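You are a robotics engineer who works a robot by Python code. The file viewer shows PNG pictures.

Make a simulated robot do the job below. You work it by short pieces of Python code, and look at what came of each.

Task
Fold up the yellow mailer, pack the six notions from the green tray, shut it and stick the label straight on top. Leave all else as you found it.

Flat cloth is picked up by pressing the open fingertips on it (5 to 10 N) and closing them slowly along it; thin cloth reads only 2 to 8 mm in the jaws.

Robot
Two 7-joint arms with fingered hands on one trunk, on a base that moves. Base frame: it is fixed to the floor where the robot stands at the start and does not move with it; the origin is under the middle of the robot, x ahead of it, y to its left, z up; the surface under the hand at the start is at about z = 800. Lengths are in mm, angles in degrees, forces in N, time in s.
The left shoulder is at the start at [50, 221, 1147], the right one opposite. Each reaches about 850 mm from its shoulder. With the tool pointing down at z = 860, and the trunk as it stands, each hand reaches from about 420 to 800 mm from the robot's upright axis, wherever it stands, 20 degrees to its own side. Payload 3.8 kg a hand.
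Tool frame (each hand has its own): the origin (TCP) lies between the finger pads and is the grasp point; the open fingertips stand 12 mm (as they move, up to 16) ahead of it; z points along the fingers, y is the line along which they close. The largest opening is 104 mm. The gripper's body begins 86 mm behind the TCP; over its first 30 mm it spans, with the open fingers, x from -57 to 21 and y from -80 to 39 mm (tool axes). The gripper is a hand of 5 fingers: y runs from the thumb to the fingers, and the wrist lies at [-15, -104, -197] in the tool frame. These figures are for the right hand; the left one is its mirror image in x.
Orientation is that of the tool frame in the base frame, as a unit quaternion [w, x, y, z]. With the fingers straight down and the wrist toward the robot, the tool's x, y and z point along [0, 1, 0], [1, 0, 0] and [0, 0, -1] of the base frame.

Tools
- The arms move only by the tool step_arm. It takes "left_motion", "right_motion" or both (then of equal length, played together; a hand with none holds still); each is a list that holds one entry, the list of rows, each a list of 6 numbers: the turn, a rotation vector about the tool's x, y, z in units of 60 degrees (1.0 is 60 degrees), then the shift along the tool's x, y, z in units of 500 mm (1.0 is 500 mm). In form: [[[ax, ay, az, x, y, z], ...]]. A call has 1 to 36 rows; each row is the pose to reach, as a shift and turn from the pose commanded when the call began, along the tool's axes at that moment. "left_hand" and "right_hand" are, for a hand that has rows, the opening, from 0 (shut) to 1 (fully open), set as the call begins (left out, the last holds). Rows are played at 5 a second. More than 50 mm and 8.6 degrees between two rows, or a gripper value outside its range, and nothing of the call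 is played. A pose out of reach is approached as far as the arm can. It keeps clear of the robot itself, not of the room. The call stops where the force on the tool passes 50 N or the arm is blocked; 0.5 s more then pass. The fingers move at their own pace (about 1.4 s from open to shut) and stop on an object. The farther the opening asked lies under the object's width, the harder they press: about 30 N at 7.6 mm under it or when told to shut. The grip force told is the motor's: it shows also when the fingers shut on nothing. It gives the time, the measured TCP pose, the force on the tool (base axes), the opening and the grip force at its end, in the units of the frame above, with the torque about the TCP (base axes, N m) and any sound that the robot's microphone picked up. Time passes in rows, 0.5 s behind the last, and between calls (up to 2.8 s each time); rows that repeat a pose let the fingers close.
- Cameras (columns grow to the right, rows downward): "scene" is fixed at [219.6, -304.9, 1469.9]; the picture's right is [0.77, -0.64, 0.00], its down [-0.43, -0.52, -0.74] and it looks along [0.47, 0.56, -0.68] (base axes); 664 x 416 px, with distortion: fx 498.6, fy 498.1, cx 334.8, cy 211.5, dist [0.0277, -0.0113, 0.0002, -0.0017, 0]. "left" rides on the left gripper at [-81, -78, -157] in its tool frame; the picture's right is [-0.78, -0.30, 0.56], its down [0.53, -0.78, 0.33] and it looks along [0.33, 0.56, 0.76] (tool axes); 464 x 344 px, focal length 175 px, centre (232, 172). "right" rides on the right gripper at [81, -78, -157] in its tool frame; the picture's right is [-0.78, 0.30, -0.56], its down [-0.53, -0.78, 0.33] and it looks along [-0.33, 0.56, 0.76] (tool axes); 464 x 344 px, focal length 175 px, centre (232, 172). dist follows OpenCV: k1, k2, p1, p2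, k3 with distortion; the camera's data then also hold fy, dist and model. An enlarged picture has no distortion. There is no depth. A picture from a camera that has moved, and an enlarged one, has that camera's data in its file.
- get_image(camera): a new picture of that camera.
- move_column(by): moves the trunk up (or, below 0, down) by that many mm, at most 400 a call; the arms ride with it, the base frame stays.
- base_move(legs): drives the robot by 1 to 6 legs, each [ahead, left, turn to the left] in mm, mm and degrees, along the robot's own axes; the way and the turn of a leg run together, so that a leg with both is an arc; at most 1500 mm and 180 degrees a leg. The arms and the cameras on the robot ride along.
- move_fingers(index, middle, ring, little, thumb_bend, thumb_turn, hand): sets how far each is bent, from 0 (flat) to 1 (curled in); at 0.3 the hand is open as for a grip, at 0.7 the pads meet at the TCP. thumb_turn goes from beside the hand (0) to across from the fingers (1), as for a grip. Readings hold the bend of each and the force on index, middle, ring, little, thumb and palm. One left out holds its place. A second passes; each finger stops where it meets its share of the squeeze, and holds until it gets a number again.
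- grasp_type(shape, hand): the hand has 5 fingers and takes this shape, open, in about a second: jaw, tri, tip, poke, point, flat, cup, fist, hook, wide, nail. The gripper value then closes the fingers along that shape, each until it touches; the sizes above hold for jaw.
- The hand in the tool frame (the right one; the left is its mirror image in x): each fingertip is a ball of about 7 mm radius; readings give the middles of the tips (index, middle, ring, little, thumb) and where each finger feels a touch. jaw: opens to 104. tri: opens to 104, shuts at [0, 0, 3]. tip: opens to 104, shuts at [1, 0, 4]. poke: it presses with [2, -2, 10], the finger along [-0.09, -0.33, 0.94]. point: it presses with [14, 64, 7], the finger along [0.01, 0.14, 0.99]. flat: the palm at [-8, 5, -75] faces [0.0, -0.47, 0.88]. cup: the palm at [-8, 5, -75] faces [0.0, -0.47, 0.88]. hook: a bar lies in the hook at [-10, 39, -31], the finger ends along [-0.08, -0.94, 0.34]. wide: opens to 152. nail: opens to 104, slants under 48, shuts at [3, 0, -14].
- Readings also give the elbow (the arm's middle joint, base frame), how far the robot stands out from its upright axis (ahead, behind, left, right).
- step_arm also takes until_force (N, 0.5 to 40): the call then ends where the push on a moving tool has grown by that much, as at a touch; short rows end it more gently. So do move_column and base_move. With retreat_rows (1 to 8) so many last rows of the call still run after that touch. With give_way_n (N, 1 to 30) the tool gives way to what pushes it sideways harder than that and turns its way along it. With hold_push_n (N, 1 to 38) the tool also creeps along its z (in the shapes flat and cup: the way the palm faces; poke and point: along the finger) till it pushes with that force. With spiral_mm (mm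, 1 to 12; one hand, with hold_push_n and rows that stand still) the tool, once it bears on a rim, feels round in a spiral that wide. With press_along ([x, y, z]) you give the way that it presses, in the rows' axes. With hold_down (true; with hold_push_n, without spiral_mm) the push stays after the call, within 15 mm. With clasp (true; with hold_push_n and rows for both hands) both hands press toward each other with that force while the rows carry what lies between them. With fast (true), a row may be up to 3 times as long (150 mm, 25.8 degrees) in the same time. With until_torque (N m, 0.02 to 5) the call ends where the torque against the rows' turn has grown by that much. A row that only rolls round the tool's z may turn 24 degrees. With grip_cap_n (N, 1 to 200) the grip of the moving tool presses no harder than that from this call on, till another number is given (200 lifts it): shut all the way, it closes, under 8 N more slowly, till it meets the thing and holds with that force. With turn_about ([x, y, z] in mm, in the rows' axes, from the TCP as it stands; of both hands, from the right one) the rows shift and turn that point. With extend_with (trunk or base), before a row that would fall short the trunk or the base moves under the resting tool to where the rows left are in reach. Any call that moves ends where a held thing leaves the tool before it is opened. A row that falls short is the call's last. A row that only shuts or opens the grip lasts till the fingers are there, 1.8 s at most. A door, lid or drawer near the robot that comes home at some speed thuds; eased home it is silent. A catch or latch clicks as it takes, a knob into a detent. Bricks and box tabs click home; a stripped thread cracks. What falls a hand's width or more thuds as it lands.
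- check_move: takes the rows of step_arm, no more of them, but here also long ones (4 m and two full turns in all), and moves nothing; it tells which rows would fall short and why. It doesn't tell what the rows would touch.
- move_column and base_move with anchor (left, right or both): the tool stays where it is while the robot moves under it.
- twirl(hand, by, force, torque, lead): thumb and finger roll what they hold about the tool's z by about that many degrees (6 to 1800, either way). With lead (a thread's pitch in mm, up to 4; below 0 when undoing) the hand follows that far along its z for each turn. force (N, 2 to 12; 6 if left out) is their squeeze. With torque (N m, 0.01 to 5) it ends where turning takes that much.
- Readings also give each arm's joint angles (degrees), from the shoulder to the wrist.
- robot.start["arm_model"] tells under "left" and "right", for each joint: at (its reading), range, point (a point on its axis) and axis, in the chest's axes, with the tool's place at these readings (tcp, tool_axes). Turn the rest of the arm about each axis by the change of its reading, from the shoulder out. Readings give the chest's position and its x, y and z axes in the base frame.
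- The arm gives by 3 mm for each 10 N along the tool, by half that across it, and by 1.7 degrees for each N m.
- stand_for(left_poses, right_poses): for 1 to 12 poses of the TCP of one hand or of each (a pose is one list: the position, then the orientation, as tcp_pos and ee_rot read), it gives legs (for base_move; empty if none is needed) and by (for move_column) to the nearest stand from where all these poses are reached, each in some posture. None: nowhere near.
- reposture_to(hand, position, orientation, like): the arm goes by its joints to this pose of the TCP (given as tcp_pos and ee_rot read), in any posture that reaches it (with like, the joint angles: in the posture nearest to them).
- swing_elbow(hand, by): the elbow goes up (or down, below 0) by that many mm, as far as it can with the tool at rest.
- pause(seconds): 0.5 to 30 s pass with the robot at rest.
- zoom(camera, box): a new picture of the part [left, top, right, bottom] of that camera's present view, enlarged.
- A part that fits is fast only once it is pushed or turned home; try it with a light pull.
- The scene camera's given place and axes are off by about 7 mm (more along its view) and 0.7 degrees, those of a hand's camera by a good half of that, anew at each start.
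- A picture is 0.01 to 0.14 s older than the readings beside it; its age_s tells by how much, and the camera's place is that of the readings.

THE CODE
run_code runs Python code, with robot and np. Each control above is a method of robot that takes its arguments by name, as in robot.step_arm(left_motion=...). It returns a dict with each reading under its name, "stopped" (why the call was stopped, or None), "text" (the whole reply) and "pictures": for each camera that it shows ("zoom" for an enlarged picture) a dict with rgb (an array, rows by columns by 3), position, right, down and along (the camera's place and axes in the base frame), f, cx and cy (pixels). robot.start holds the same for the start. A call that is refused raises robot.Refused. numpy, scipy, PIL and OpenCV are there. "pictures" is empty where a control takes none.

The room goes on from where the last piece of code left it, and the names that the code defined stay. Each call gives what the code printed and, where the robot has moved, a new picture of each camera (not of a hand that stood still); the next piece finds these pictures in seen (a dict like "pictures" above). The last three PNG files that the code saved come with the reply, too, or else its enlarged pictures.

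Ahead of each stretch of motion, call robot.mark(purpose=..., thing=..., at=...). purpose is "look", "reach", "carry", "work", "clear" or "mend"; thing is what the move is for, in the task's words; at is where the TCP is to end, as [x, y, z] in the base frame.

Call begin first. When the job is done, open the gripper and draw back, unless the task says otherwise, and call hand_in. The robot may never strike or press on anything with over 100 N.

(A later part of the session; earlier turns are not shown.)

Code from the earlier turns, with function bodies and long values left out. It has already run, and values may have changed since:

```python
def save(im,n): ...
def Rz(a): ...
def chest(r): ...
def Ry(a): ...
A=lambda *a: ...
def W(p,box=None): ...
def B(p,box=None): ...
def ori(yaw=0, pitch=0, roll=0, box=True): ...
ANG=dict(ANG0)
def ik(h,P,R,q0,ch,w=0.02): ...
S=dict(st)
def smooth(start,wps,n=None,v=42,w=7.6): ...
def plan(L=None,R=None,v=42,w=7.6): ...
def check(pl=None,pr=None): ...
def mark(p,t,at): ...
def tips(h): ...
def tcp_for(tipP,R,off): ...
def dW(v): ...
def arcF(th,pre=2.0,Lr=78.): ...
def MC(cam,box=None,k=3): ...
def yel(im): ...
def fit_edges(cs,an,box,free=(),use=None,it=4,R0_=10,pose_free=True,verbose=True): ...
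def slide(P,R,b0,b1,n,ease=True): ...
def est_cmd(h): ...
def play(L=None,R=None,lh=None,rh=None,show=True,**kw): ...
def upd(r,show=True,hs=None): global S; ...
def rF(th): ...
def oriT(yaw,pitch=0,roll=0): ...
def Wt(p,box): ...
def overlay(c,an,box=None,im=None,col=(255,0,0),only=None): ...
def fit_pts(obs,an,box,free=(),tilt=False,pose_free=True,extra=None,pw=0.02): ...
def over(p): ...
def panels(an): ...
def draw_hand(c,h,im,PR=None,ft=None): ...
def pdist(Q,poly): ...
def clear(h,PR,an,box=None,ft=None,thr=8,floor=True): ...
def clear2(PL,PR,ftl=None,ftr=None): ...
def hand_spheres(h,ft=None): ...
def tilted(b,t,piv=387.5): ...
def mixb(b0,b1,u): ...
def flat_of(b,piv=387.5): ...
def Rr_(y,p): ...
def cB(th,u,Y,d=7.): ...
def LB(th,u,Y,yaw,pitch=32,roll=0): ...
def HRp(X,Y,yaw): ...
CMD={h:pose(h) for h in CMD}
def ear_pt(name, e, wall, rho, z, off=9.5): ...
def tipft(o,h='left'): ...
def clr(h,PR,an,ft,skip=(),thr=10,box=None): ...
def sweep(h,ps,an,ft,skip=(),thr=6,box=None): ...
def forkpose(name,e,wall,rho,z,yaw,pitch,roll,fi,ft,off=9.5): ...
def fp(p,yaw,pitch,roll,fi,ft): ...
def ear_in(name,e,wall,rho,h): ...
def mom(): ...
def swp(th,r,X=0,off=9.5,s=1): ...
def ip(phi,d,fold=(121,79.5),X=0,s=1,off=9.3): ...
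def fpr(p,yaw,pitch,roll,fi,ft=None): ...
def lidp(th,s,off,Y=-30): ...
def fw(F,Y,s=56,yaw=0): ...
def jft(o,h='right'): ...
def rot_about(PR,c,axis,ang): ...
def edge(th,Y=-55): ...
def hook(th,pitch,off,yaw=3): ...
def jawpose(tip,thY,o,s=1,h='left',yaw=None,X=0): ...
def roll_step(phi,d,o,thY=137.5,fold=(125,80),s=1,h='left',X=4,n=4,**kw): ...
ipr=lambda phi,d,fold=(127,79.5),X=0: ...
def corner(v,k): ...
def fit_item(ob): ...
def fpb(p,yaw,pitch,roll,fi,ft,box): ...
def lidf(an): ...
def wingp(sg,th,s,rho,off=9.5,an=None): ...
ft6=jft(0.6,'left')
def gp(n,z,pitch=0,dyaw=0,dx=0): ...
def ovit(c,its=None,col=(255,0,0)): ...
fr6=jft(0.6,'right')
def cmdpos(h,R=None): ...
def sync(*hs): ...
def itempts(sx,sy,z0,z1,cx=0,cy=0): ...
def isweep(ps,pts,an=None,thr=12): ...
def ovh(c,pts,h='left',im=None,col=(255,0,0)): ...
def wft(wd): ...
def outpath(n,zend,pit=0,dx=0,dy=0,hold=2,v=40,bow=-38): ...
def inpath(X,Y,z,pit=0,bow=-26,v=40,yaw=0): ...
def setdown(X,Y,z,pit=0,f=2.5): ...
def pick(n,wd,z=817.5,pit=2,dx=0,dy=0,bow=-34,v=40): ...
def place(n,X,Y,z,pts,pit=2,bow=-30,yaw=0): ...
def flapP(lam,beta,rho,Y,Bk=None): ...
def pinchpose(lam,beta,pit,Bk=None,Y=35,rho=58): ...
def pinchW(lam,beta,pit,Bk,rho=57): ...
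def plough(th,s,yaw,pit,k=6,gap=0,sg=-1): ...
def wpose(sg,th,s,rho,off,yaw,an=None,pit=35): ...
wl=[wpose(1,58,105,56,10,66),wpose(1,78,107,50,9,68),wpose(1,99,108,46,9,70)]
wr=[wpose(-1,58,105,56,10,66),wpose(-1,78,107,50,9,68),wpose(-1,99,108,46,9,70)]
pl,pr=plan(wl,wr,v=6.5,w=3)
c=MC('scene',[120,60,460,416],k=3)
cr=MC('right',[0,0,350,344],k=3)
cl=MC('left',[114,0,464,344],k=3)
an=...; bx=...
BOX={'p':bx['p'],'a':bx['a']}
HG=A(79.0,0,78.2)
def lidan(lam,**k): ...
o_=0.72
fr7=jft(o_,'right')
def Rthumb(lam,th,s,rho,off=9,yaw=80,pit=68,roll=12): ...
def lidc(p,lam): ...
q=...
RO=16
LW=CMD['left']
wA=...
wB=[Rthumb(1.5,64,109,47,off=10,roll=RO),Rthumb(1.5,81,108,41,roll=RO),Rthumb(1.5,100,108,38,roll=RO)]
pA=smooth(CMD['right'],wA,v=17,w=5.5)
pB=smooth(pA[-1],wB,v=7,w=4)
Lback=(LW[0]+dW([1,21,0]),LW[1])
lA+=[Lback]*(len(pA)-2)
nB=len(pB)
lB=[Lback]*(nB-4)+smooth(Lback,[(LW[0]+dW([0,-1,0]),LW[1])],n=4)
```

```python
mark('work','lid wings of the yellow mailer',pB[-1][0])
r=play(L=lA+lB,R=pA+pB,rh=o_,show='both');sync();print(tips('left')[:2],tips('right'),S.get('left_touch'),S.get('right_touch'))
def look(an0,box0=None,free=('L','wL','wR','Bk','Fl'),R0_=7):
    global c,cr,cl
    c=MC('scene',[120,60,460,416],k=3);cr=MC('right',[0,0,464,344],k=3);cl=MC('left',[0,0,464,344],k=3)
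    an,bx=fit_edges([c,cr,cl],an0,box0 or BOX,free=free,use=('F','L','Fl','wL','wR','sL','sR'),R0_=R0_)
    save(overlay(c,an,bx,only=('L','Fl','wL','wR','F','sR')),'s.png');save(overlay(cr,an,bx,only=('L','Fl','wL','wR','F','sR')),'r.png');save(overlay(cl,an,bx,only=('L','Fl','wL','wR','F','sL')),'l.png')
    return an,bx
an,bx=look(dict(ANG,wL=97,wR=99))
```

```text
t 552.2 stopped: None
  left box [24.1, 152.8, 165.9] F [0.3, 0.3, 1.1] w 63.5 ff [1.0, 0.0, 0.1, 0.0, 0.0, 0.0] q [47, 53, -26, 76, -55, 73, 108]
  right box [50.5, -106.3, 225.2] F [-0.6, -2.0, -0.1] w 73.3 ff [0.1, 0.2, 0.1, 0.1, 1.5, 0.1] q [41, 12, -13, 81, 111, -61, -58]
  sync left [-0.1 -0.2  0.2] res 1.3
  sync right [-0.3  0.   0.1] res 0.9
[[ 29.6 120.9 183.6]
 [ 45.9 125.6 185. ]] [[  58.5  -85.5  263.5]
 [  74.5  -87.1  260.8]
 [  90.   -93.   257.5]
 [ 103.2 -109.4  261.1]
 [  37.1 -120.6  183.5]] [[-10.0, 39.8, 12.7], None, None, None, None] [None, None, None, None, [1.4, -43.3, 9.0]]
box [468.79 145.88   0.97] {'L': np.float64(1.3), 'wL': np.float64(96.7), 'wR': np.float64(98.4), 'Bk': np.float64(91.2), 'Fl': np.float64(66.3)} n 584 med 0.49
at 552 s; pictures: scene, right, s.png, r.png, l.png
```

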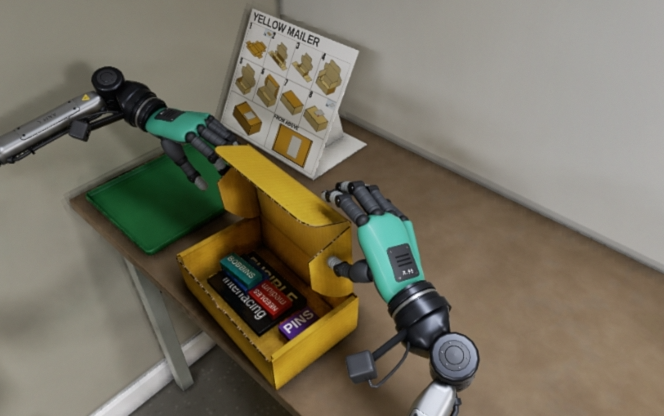

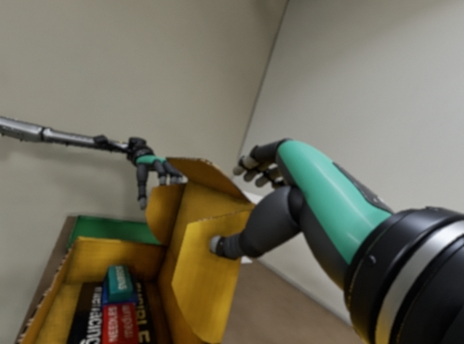

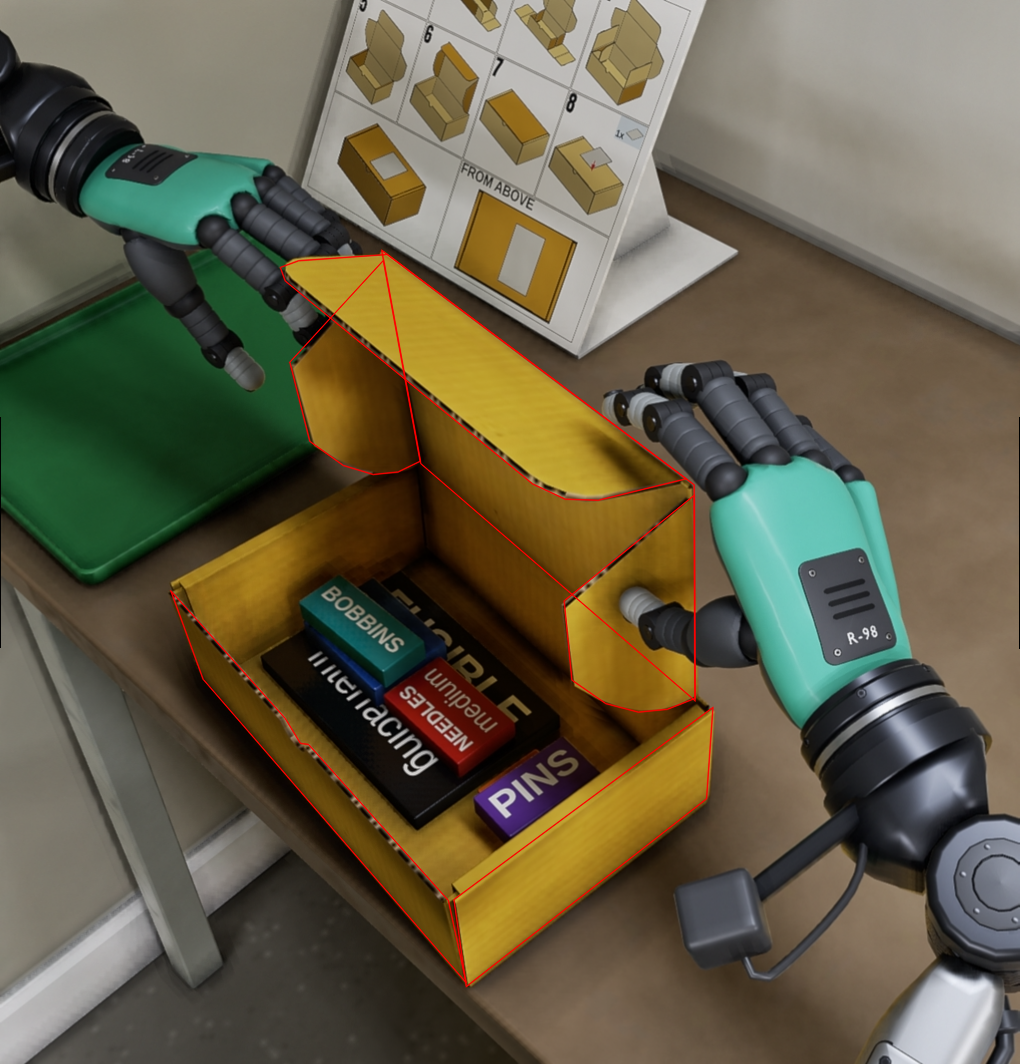

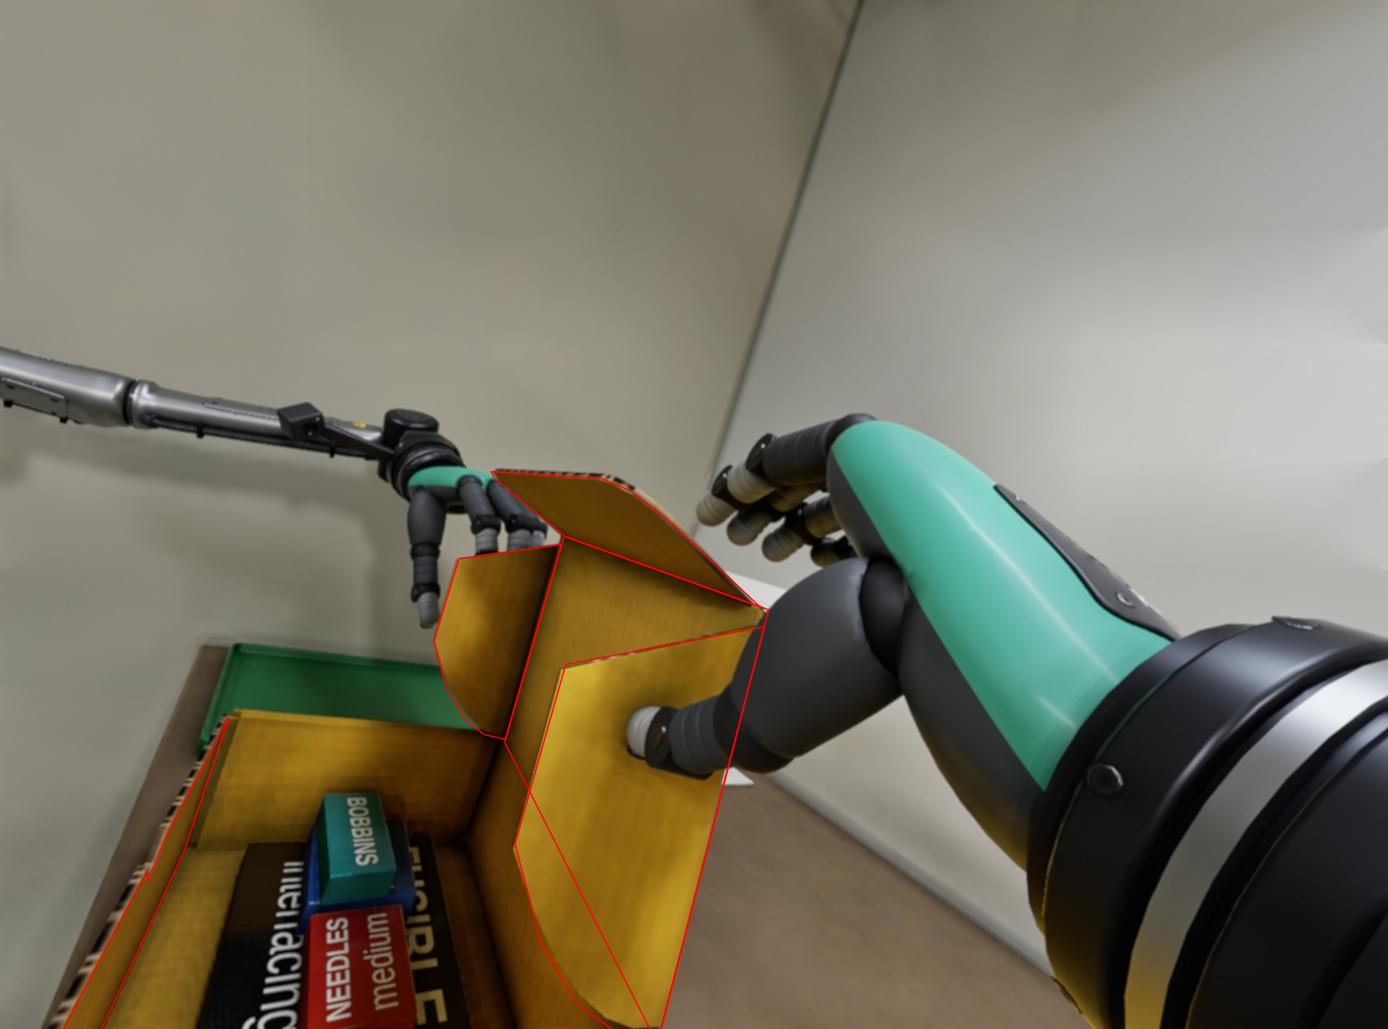

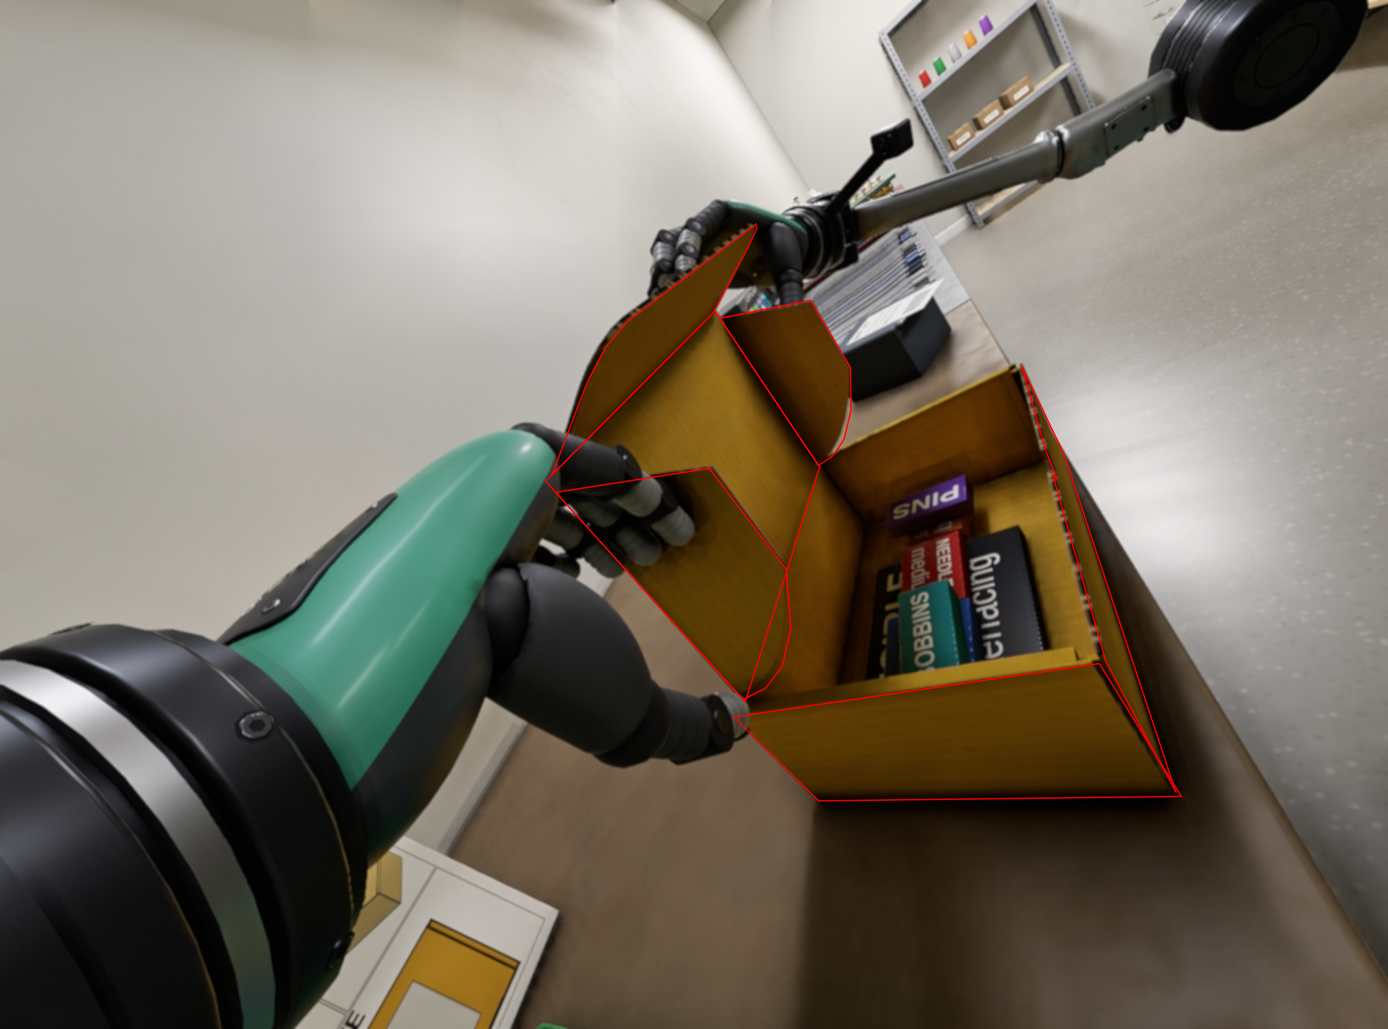

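```python
BOX={'p':A(468.7,146.1,801.7),'a':0.85}
tipL=B(CMD['left'][0]+CMD['left'][1]@ft6[0])+A(0,-1,0);RL=CMD['left'][1]
def Larc(lam,dy=0):
    t=HG+Ry(-(lam-2.5))@(tipL-HG)+A(0,dy,0);return tcp_for(W(t),RL,ft6[0]),RL
prof=[(2.0,103),(2.3,97),(3,92),(5,89.5),(8,89),(11,89),(14.5,89),(18,89),(21.5,89),(25,89),(28.5,89),(32,89),(35,89)]
pr=[Rthumb(l,100,s,38,roll=RO) for l,s in prof];pl=[Larc(max(l,2.5)) for l,s in prof]
print(check(pl,pr),np.round(B(pr[0][0])-B(CMD['right'][0]),1),clr('left',pl[-1],lidan(35,wL=97,Fl=80),ft6,thr=12))
mark('work','lid of the yellow mailer',pr[-1][0])
r=play(L=pl,R=pr,show='both',until_force=18);sync();print(tips('left')[:2],tips('right'),S.get('left_touch'),S.get('right_touch'))
an,bx=look(dict(ANG,wL=97,wR=99,L=33,Fl=78,Bk=91),R0_=9)
```

```text
every row is in reach [-0.5 -0.1 -5.4] {'t2-L': 12, 'f0-wL': 3, 't0-wL': -4, 'f1-wL': 6, 't1-wL': 0, 'f2-wL': 12, 't2-wL': 5}
t 556.5 stopped: None
  left box [-26.2, 152.2, 123.0] F [-0.4, 2.3, 0.2] w 62.7 ff [0.0, 3.6, 0.1, 0.0, 0.0, 0.0] q [30, 59, -19, 87, -50, 67, 103]
  right box [-15.9, -105.9, 170.2] F [-0.6, -2.9, 3.2] w 75.5 ff [2.8, 0.0, 0.0, 0.0, 1.5, 0.1] q [27, 13, -12, 88, 120, -68, -101]
  sync left [-0.3  0.7  0. ] res 0.8
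  sync right [-0.2  0.2 -0.2] res 1.5
[[-19.7 118.4 142. ]
 [ -4.5 125.  142.2]] [[ -30.4  -85.6  206.8]
 [ -15.5  -87.3  213.3]
 [  -0.8  -93.2  219.2]
 [   8.2 -109.7  229.2]
 [  -2.5 -120.5  128.1]] [None, [8.8, 57.0, -5.2], None, None, None] [[7.4, 38.8, 6.0], None, None, None, [-0.1, -43.5, 8.4]]
box [468.54 147.91   1.28] {'L': np.float64(30.7), 'wL': np.float64(101.0), 'wR': np.float64(96.5), 'Bk': np.float64(92.0), 'Fl': np.float64(72.5)} n 523 med 0.53
at 556 s; pictures: scene, right, left, s.png, r.png, l.png
```

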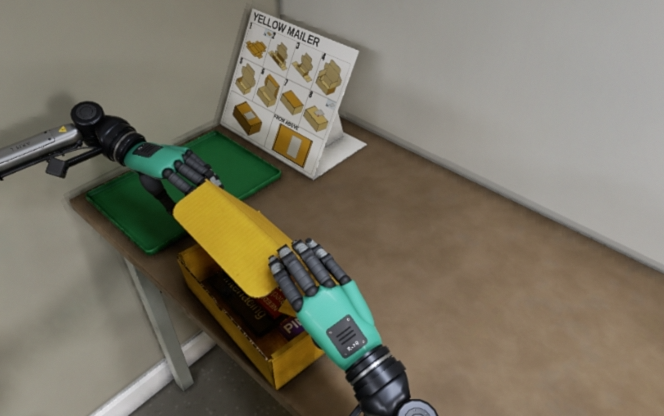

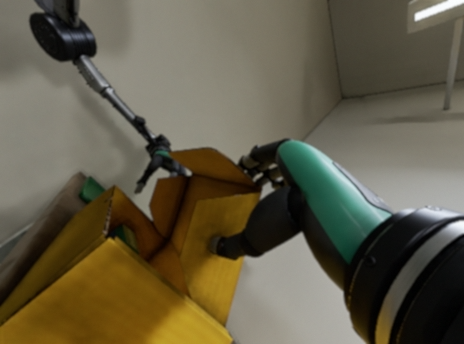

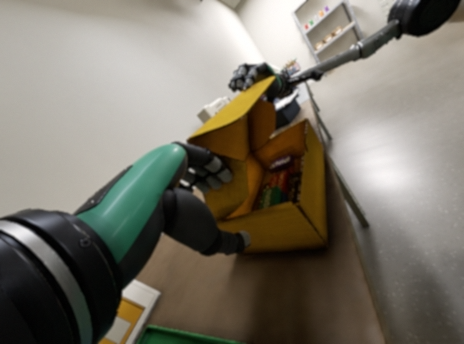

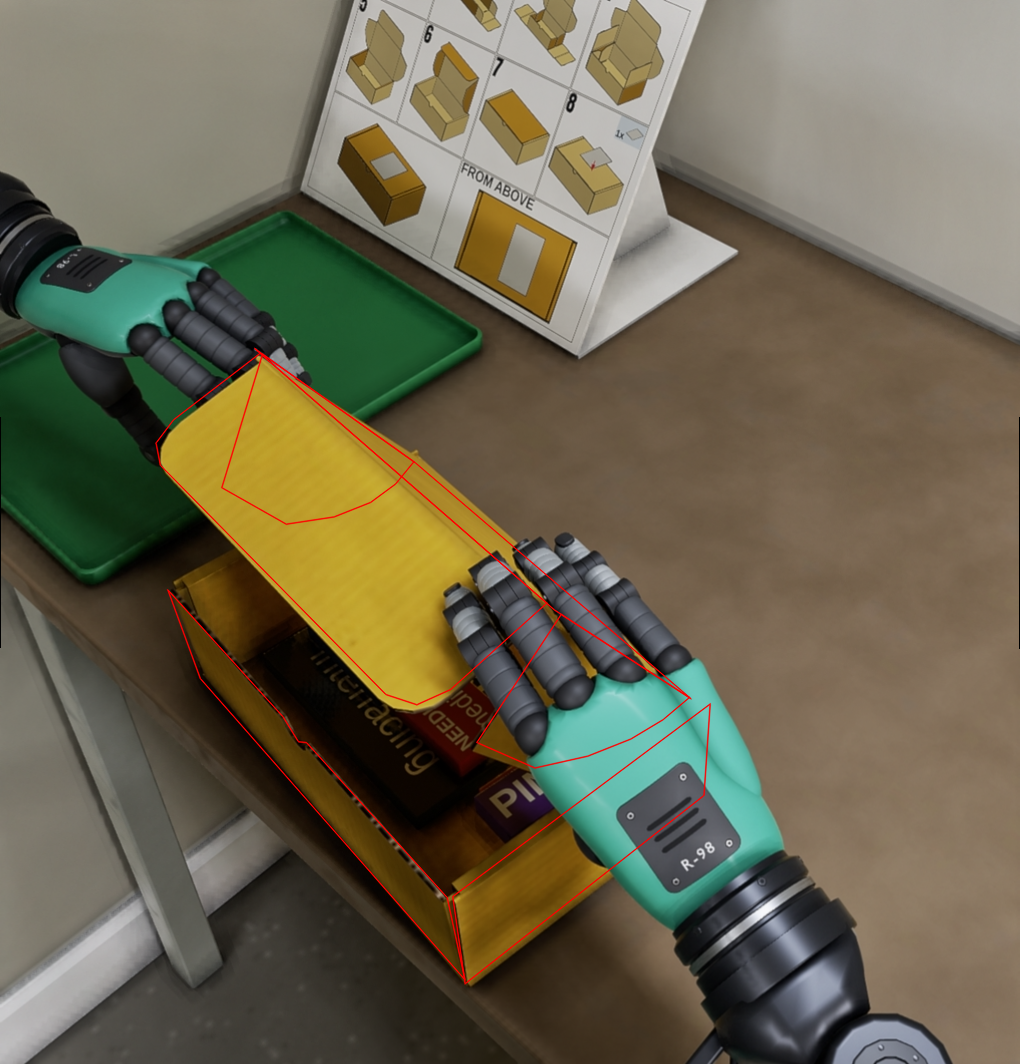

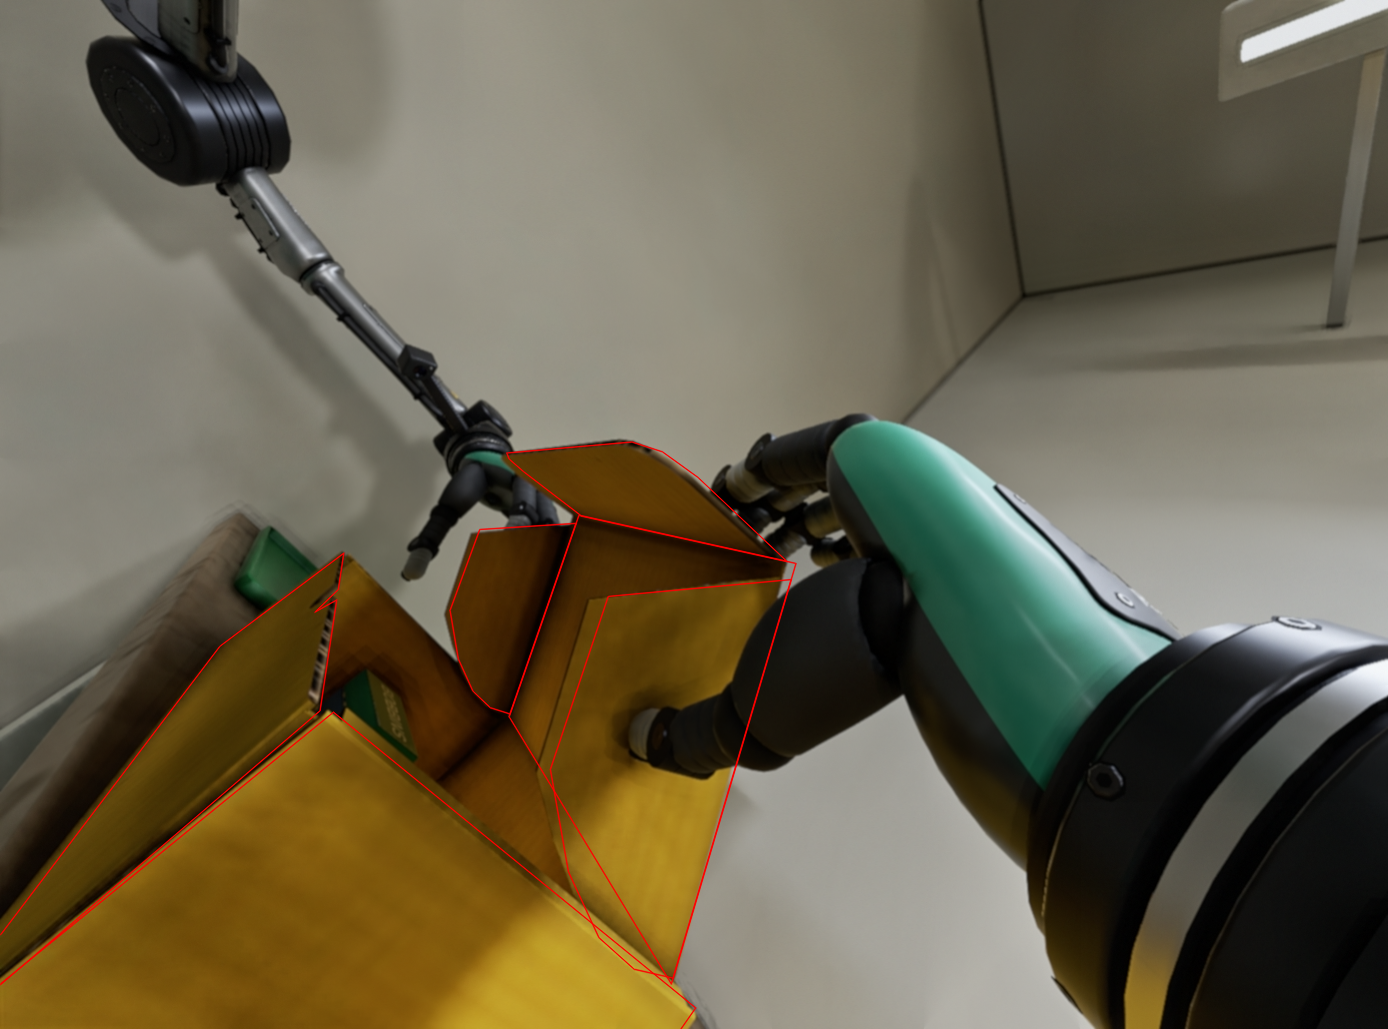

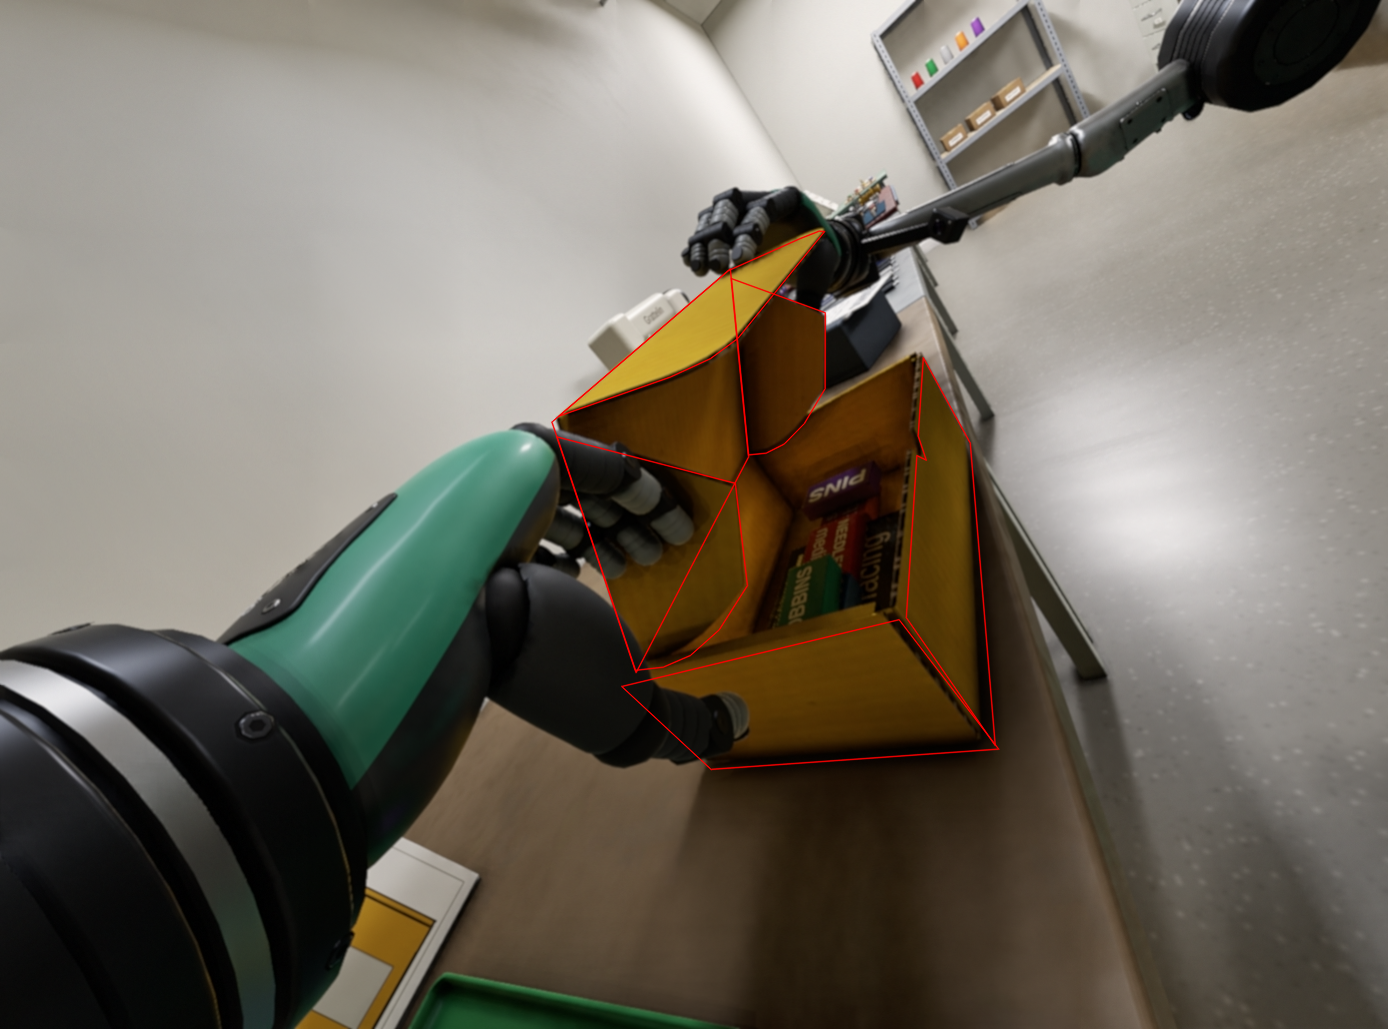

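```python
BOX={'p':A(468.7,146.6,801.7),'a':1.0};HG=A(78.0,0,78.2)
def lidpt(lam,s,n,Y=0): return HG+Ry(-lam)@A(n,Y,s)
def flappt(lam,th,rho,off,Y=0):
    t=np.radians(th);return lidpt(lam,156+rho*np.cos(t)+off*np.sin(t),-rho*np.sin(t)+off*np.cos(t),Y)
def lidan(lam,**k): return dict(dict(ANG,Bk=91.2,L=lam-1.2,wL=91,wR=91),**k)
ftL=np.array(S['left_fingertips']);print(ftL)
def tuckpose(lam,th,rho,off=8.5,nf=8.5,Y=15,yaw=0):
    T=flappt(lam,th,rho,off,Y)
    from scipy.optimize import brentq
    def f(p):
        R=ori(yaw,p,box=False);q=T+R@(ftL[:3]-ftL[4]).T[:,1]*0+ (R@(ftL[:3]-ftL[4]).T).T
        return min((Ry(lam)@(a-HG))[0] for a in q)-nf
    p=brentq(f,-30,70);R=ori(yaw,p);return (tcp_for(W(T),R,ftL[4]),R),p
for yaw in(0,-20):
  for lam,th,rho,off,nf in((52,72,60,20,16),(52,72,58,9,11),(53,90,54,8.5,9),(54,106,52,8.5,8.5),(66,106,50,8.5,8.5)):
    p,pit=tuckpose(lam,th,rho,off,nf,yaw=yaw);print(yaw,lam,th,round(pit),np.round(B(p[0])),lidc(p[0]+p[1]@ftL[1],lam),clr('left',p,lidan(lam,Fl=th),ftL,thr=8))
for yaw in(0,-20,-35):
  pre,_=tuckpose(52,72,60,20,18,yaw=yaw)
  for via in([(W([-35,185,140]),ori(-66,38)),(W([-60,170,215]),ori(-45,35)),(W([-75,80,205]),ori((yaw-25)/2,20))],[(W([-35,185,140]),ori(-62,42)),(W([-65,165,205]),ori(-28,58)),(W([-75,80,210]),ori((yaw-15)/2,35))]):
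    pl=smooth(CMD['left'],via+[pre],v=30);print(yaw,len(pl),check(pl)[:400])
```

```text
[[ -5.8  38.6   4.2]
 [ 10.8  38.1   3.5]
 [ 26.7  39.3  -0.3]
 [ 42.   41.5 -13.7]
 [  0.3 -38.4   3.6]]
0 52 72 23 [-72.  15. 176.] [156.4 -16.   25.5] {'t0-L': 7, 't1-L': 6, 't0-Fl': 7, 't1-Fl': 6}
0 52 72 18 [-63.  15. 164.] [139.6 -11.   25.5] {'t0-L': 1, 't1-L': 1, 't2-L': 5, 'tt-Fl': 0}
0 53 90 18 [-51.  15. 150.] [121.1  -9.   25.5] {'t0-L': -1, 't1-L': -1, 't2-L': 3, 'tt-Fl': -1}
0 54 106 17 [-38.  15. 138.] [103.5  -8.5  25.5] {'t0-L': -1, 't1-L': -1, 't2-L': 2, 'tt-Fl': -1}
0 66 106 26 [-47.  15. 114.] [101.7  -8.6  25.5] {'tt-F': 6, 't0-L': -1, 't1-L': -1, 't2-L': 2, 'tt-Fl': -1}
-20 52 72 29 [-76.   4. 179.] [164.2 -19.3   2. ] {}
-20 52 72 23 [-66.   3. 168.] [146.4 -14.4   0.9] {'t0-L': 1, 't1-L': 5, 't0-Fl': 3, 't1-Fl': 8, 'tt-Fl': 0}
-20 53 90 24 [-54.   3. 153.] [127.6 -12.4   0.9] {'t0-L': -1, 't1-L': 3, 'tt-Fl': -1}
-20 54 106 21 [-42.   3. 141.] [109.4 -11.8   0.5] {'t0-L': -1, 't1-L': 2, 'tt-Fl': -1}
-20 66 106 29 [-50.   4. 115.] [105.2 -10.8   2.1] {'tt-F': 6, 't0-L': -1, 't1-L': 1, 't2-L': 7, 'tt-Fl': -1}
0 13 left hand would fall short: row 11, 12, 13 (row 11: joint 4 at its end (1 is at the shoulder); short by 12.0 mm and 3.0 degrees; the last pose is in reach with the trunk moved by 50.0 mm; with extend_with the robot looks for a place from which the rows are in reach)
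0 15 left hand would fall short: row 10, 11, 12, 13, 14, 15 (row 10: joint 4 at its end (1 is at the shoulder); short by 7.0 mm and 2.0 degrees; the last pose is in reach with the trunk moved by 50.0 mm; with extend_with the robot looks for a place from which the rows are in reach)
-20 12 left hand would fall short: row 11, 12 (row 11: joint 4 at its end (1 is at the shoulder); short by 20.0 mm and 3.0 degrees; the last pose is in reach with the trunk moved by 50.0 mm; with extend_with the robot looks for a place from which the rows are in reach)
-20 14 left hand would fall short: row 10, 11, 12, 13, 14 (row 10: joint 1, 4 at its end (1 is at the shoulder); short by 11.0 mm and 3.0 degrees; the last pose is in reach with the trunk moved by 50.0 mm; with extend_with the robot looks for a place from which the rows are in reach)
Traceback (most recent call last):
  File "code214", line 18, in <module>
    pre,_=tuckpose(52,72,60,20,18,yaw=yaw)
          ~~~~~~~~^^^^^^^^^^^^^^^^^^^^^^^^
  File "code214", line 13, in tuckpose
    p=brentq(f,-30,70);R=ori(yaw,p);return (tcp_for(W(T),R,ftL[4]),R),p
ValueError: f(a) and f(b) must have different signs
at 556 s; pictures: scene
```

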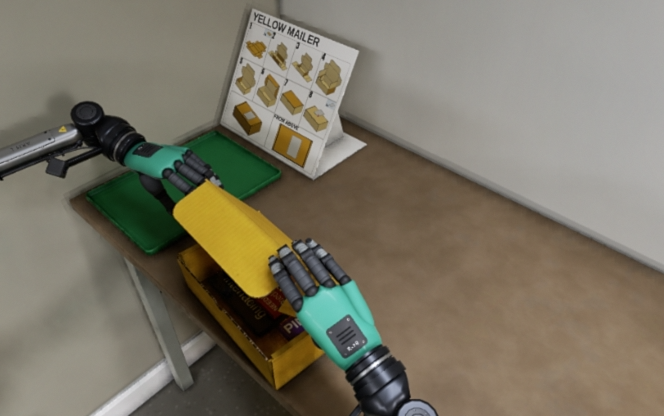

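```python
HG0=HG.copy();HG=A(79.0,0,78.2);_B=BOX;BOX={'p':A(468.7,146.1,801.7),'a':0.85}
def lidan(lam,**k): return dict(dict(ANG,Bk=90.5,L=lam-0.5),**k)
def Rridge(lam,pit):
    a=Rthumb(lam,100,89,38,roll=RO);R=Rz(BOX['a'])@Ry(RO-lam)@ori(80,pit,box=False);return tcp_for(a[0]+a[1]@fr7[0],R,fr7[0]),R
prof=[(38,68),(41.5,68),(45,66),(48,63),(50.5,60),(51.5,59)]
pr=[Rridge(*k) for k in prof];La=[Larc(38),Larc(41.5,3)]
BOX=_B;HG=HG0
def lidan(lam,**k): return dict(dict(ANG,Bk=91.2,L=lam-1.2,wL=91,wR=91),**k)
def Ltop(lam,s,n=8,Y=88,yaw=-68,pit=35): return fp(lidpt(lam,s,n,Y),yaw,pit,0,0,ftL)
wl=[fp([-32,142,138],-70,35,0,0,ftL),fp([-12,146,172],-69,35,0,0,ftL),Ltop(50,122,30,Y=115),Ltop(51,122,18,Y=91),Ltop(52,122)]
pl=La+smooth(La[-1],wl,v=19);pr=pr+[pr[-1]]*(len(pl)-len(pr))
lam_=[min(49.5,l-2) for l,_ in prof]+[49.5]*20
for i,(a,b) in enumerate(zip(pl,pr)): print(i,np.round(B(a[0]+a[1]@ftL[0])),clr('left',a,lidan(lam_[i],Fl=73),ftL,thr=9),clr('right',b,lidan(lam_[i],Fl=73),fr7,thr=6))
print(check(pl,pr))
```

```text
0 [-23. 117. 135.] {'f0-wL': -2, 't0-wL': -9, 'f1-wL': 3, 't1-wL': -4, 't2-wL': 2} {'t1-L': -1, 't2-L': 3, 'f0-Fl': 4, 't0-Fl': -5, 'f1-Fl': 6, 't1-Fl': -4, 't2-Fl': 3, 'tt-wR': -6}
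1 [-26. 120. 129.] {'f0-wL': 1, 't0-wL': -7, 'f1-wL': 6, 't1-wL': -1, 't2-wL': 5} {'t1-L': -1, 't2-L': 3, 'f0-Fl': 4, 't0-Fl': -5, 'f1-Fl': 6, 't1-Fl': -4, 't2-Fl': 3, 'tt-wR': -6}
2 [-31. 134. 132.] {'t0-wL': 7} {'t1-L': -1, 't2-L': 3, 'f0-Fl': 5, 't0-Fl': -5, 't1-Fl': -4, 't2-Fl': 3, 'tt-wR': -3}
3 [-32. 142. 139.] {} {'t1-L': -1, 't2-L': 3, 'f0-Fl': 6, 't0-Fl': -5, 't1-Fl': -4, 't2-Fl': 3, 'tt-wR': 1}
4 [-25. 145. 155.] {} {'t1-L': -1, 't2-L': 3, 't0-Fl': -5, 't1-Fl': -4, 't2-Fl': 3, 'tt-wR': 5}
5 [-14. 146. 171.] {} {'t1-L': -1, 't2-L': 3, 't0-Fl': -5, 't1-Fl': -4, 't2-Fl': 3}
6 [ -4. 138. 177.] {} {'t1-L': -1, 't2-L': 3, 't0-Fl': -5, 't1-Fl': -4, 't2-Fl': 3}
7 [  4. 118. 180.] {} {'t1-L': -1, 't2-L': 3, 't0-Fl': -5, 't1-Fl': -4, 't2-Fl': 3}
8 [  1. 102. 176.] {} {'t1-L': -1, 't2-L': 3, 't0-Fl': -5, 't1-Fl': -4, 't2-Fl': 3}
9 [ -6.  91. 169.] {'t0-L': 5} {'t1-L': -1, 't2-L': 3, 't0-Fl': -5, 't1-Fl': -4, 't2-Fl': 3}
10 [-13.  88. 160.] {'f0-L': 5, 't0-L': -7, 't1-L': 3} {'t1-L': -1, 't2-L': 3, 't0-Fl': -5, 't1-Fl': -4, 't2-Fl': 3}
every row is in reach
at 556 s; pictures: scene
```

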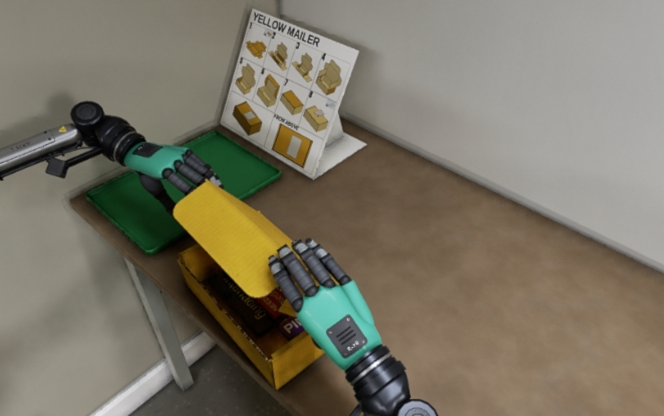

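```python
mark('work','lid of the yellow mailer',pl[-1][0])
r=play(L=pl,R=pr,show='both');sync();print(tips('left')[:2],tips('right'),S.get('left_touch'),S.get('right_touch'))
an,bx=look(lidan(52,Fl=70),R0_=8)
```

```text
t 559.1 stopped: None
  left box [-21.2, 121.9, 143.4] F [1.1, 1.3, 3.1] w 64.8 ff [2.7, 0.1, 0.1, 0.1, 0.1, 0.1] q [32, 60, -21, 93, -52, 62, 109]
  right box [-41.3, -110.9, 143.0] F [-1.3, -0.6, -0.3] w 72.1 ff [0.9, 0.0, 0.0, 0.0, 0.1, 0.0] q [20, 15, -12, 97, 113, -68, -113]
  sync left [-0.1  0.1 -0.1] res 0.8
  sync right [ 0.2 -0.  -0.1] res 1.1
[[-13.9  87.6 162.2]
 [  1.2  95.1 162.4]] [[ -63.5  -83.7  172.3]
 [ -50.2  -86.   181.9]
 [ -38.2  -92.   192.3]
 [ -31.6 -107.2  204.5]
 [ -21.  -130.7  107.4]] [[-8.4, 35.7, 6.7], None, None, None, None] [[7.5, 40.0, 7.3], None, None, None, None]
box [470.24 148.1    0.66] {'L': np.float64(51.4), 'wL': np.float64(90.8), 'wR': np.float64(91.2), 'Bk': np.float64(90.6), 'Fl': np.float64(68.1)} n 360 med 0.45
at 559 s; pictures: scene, right, left, s.png, r.png, l.png
```

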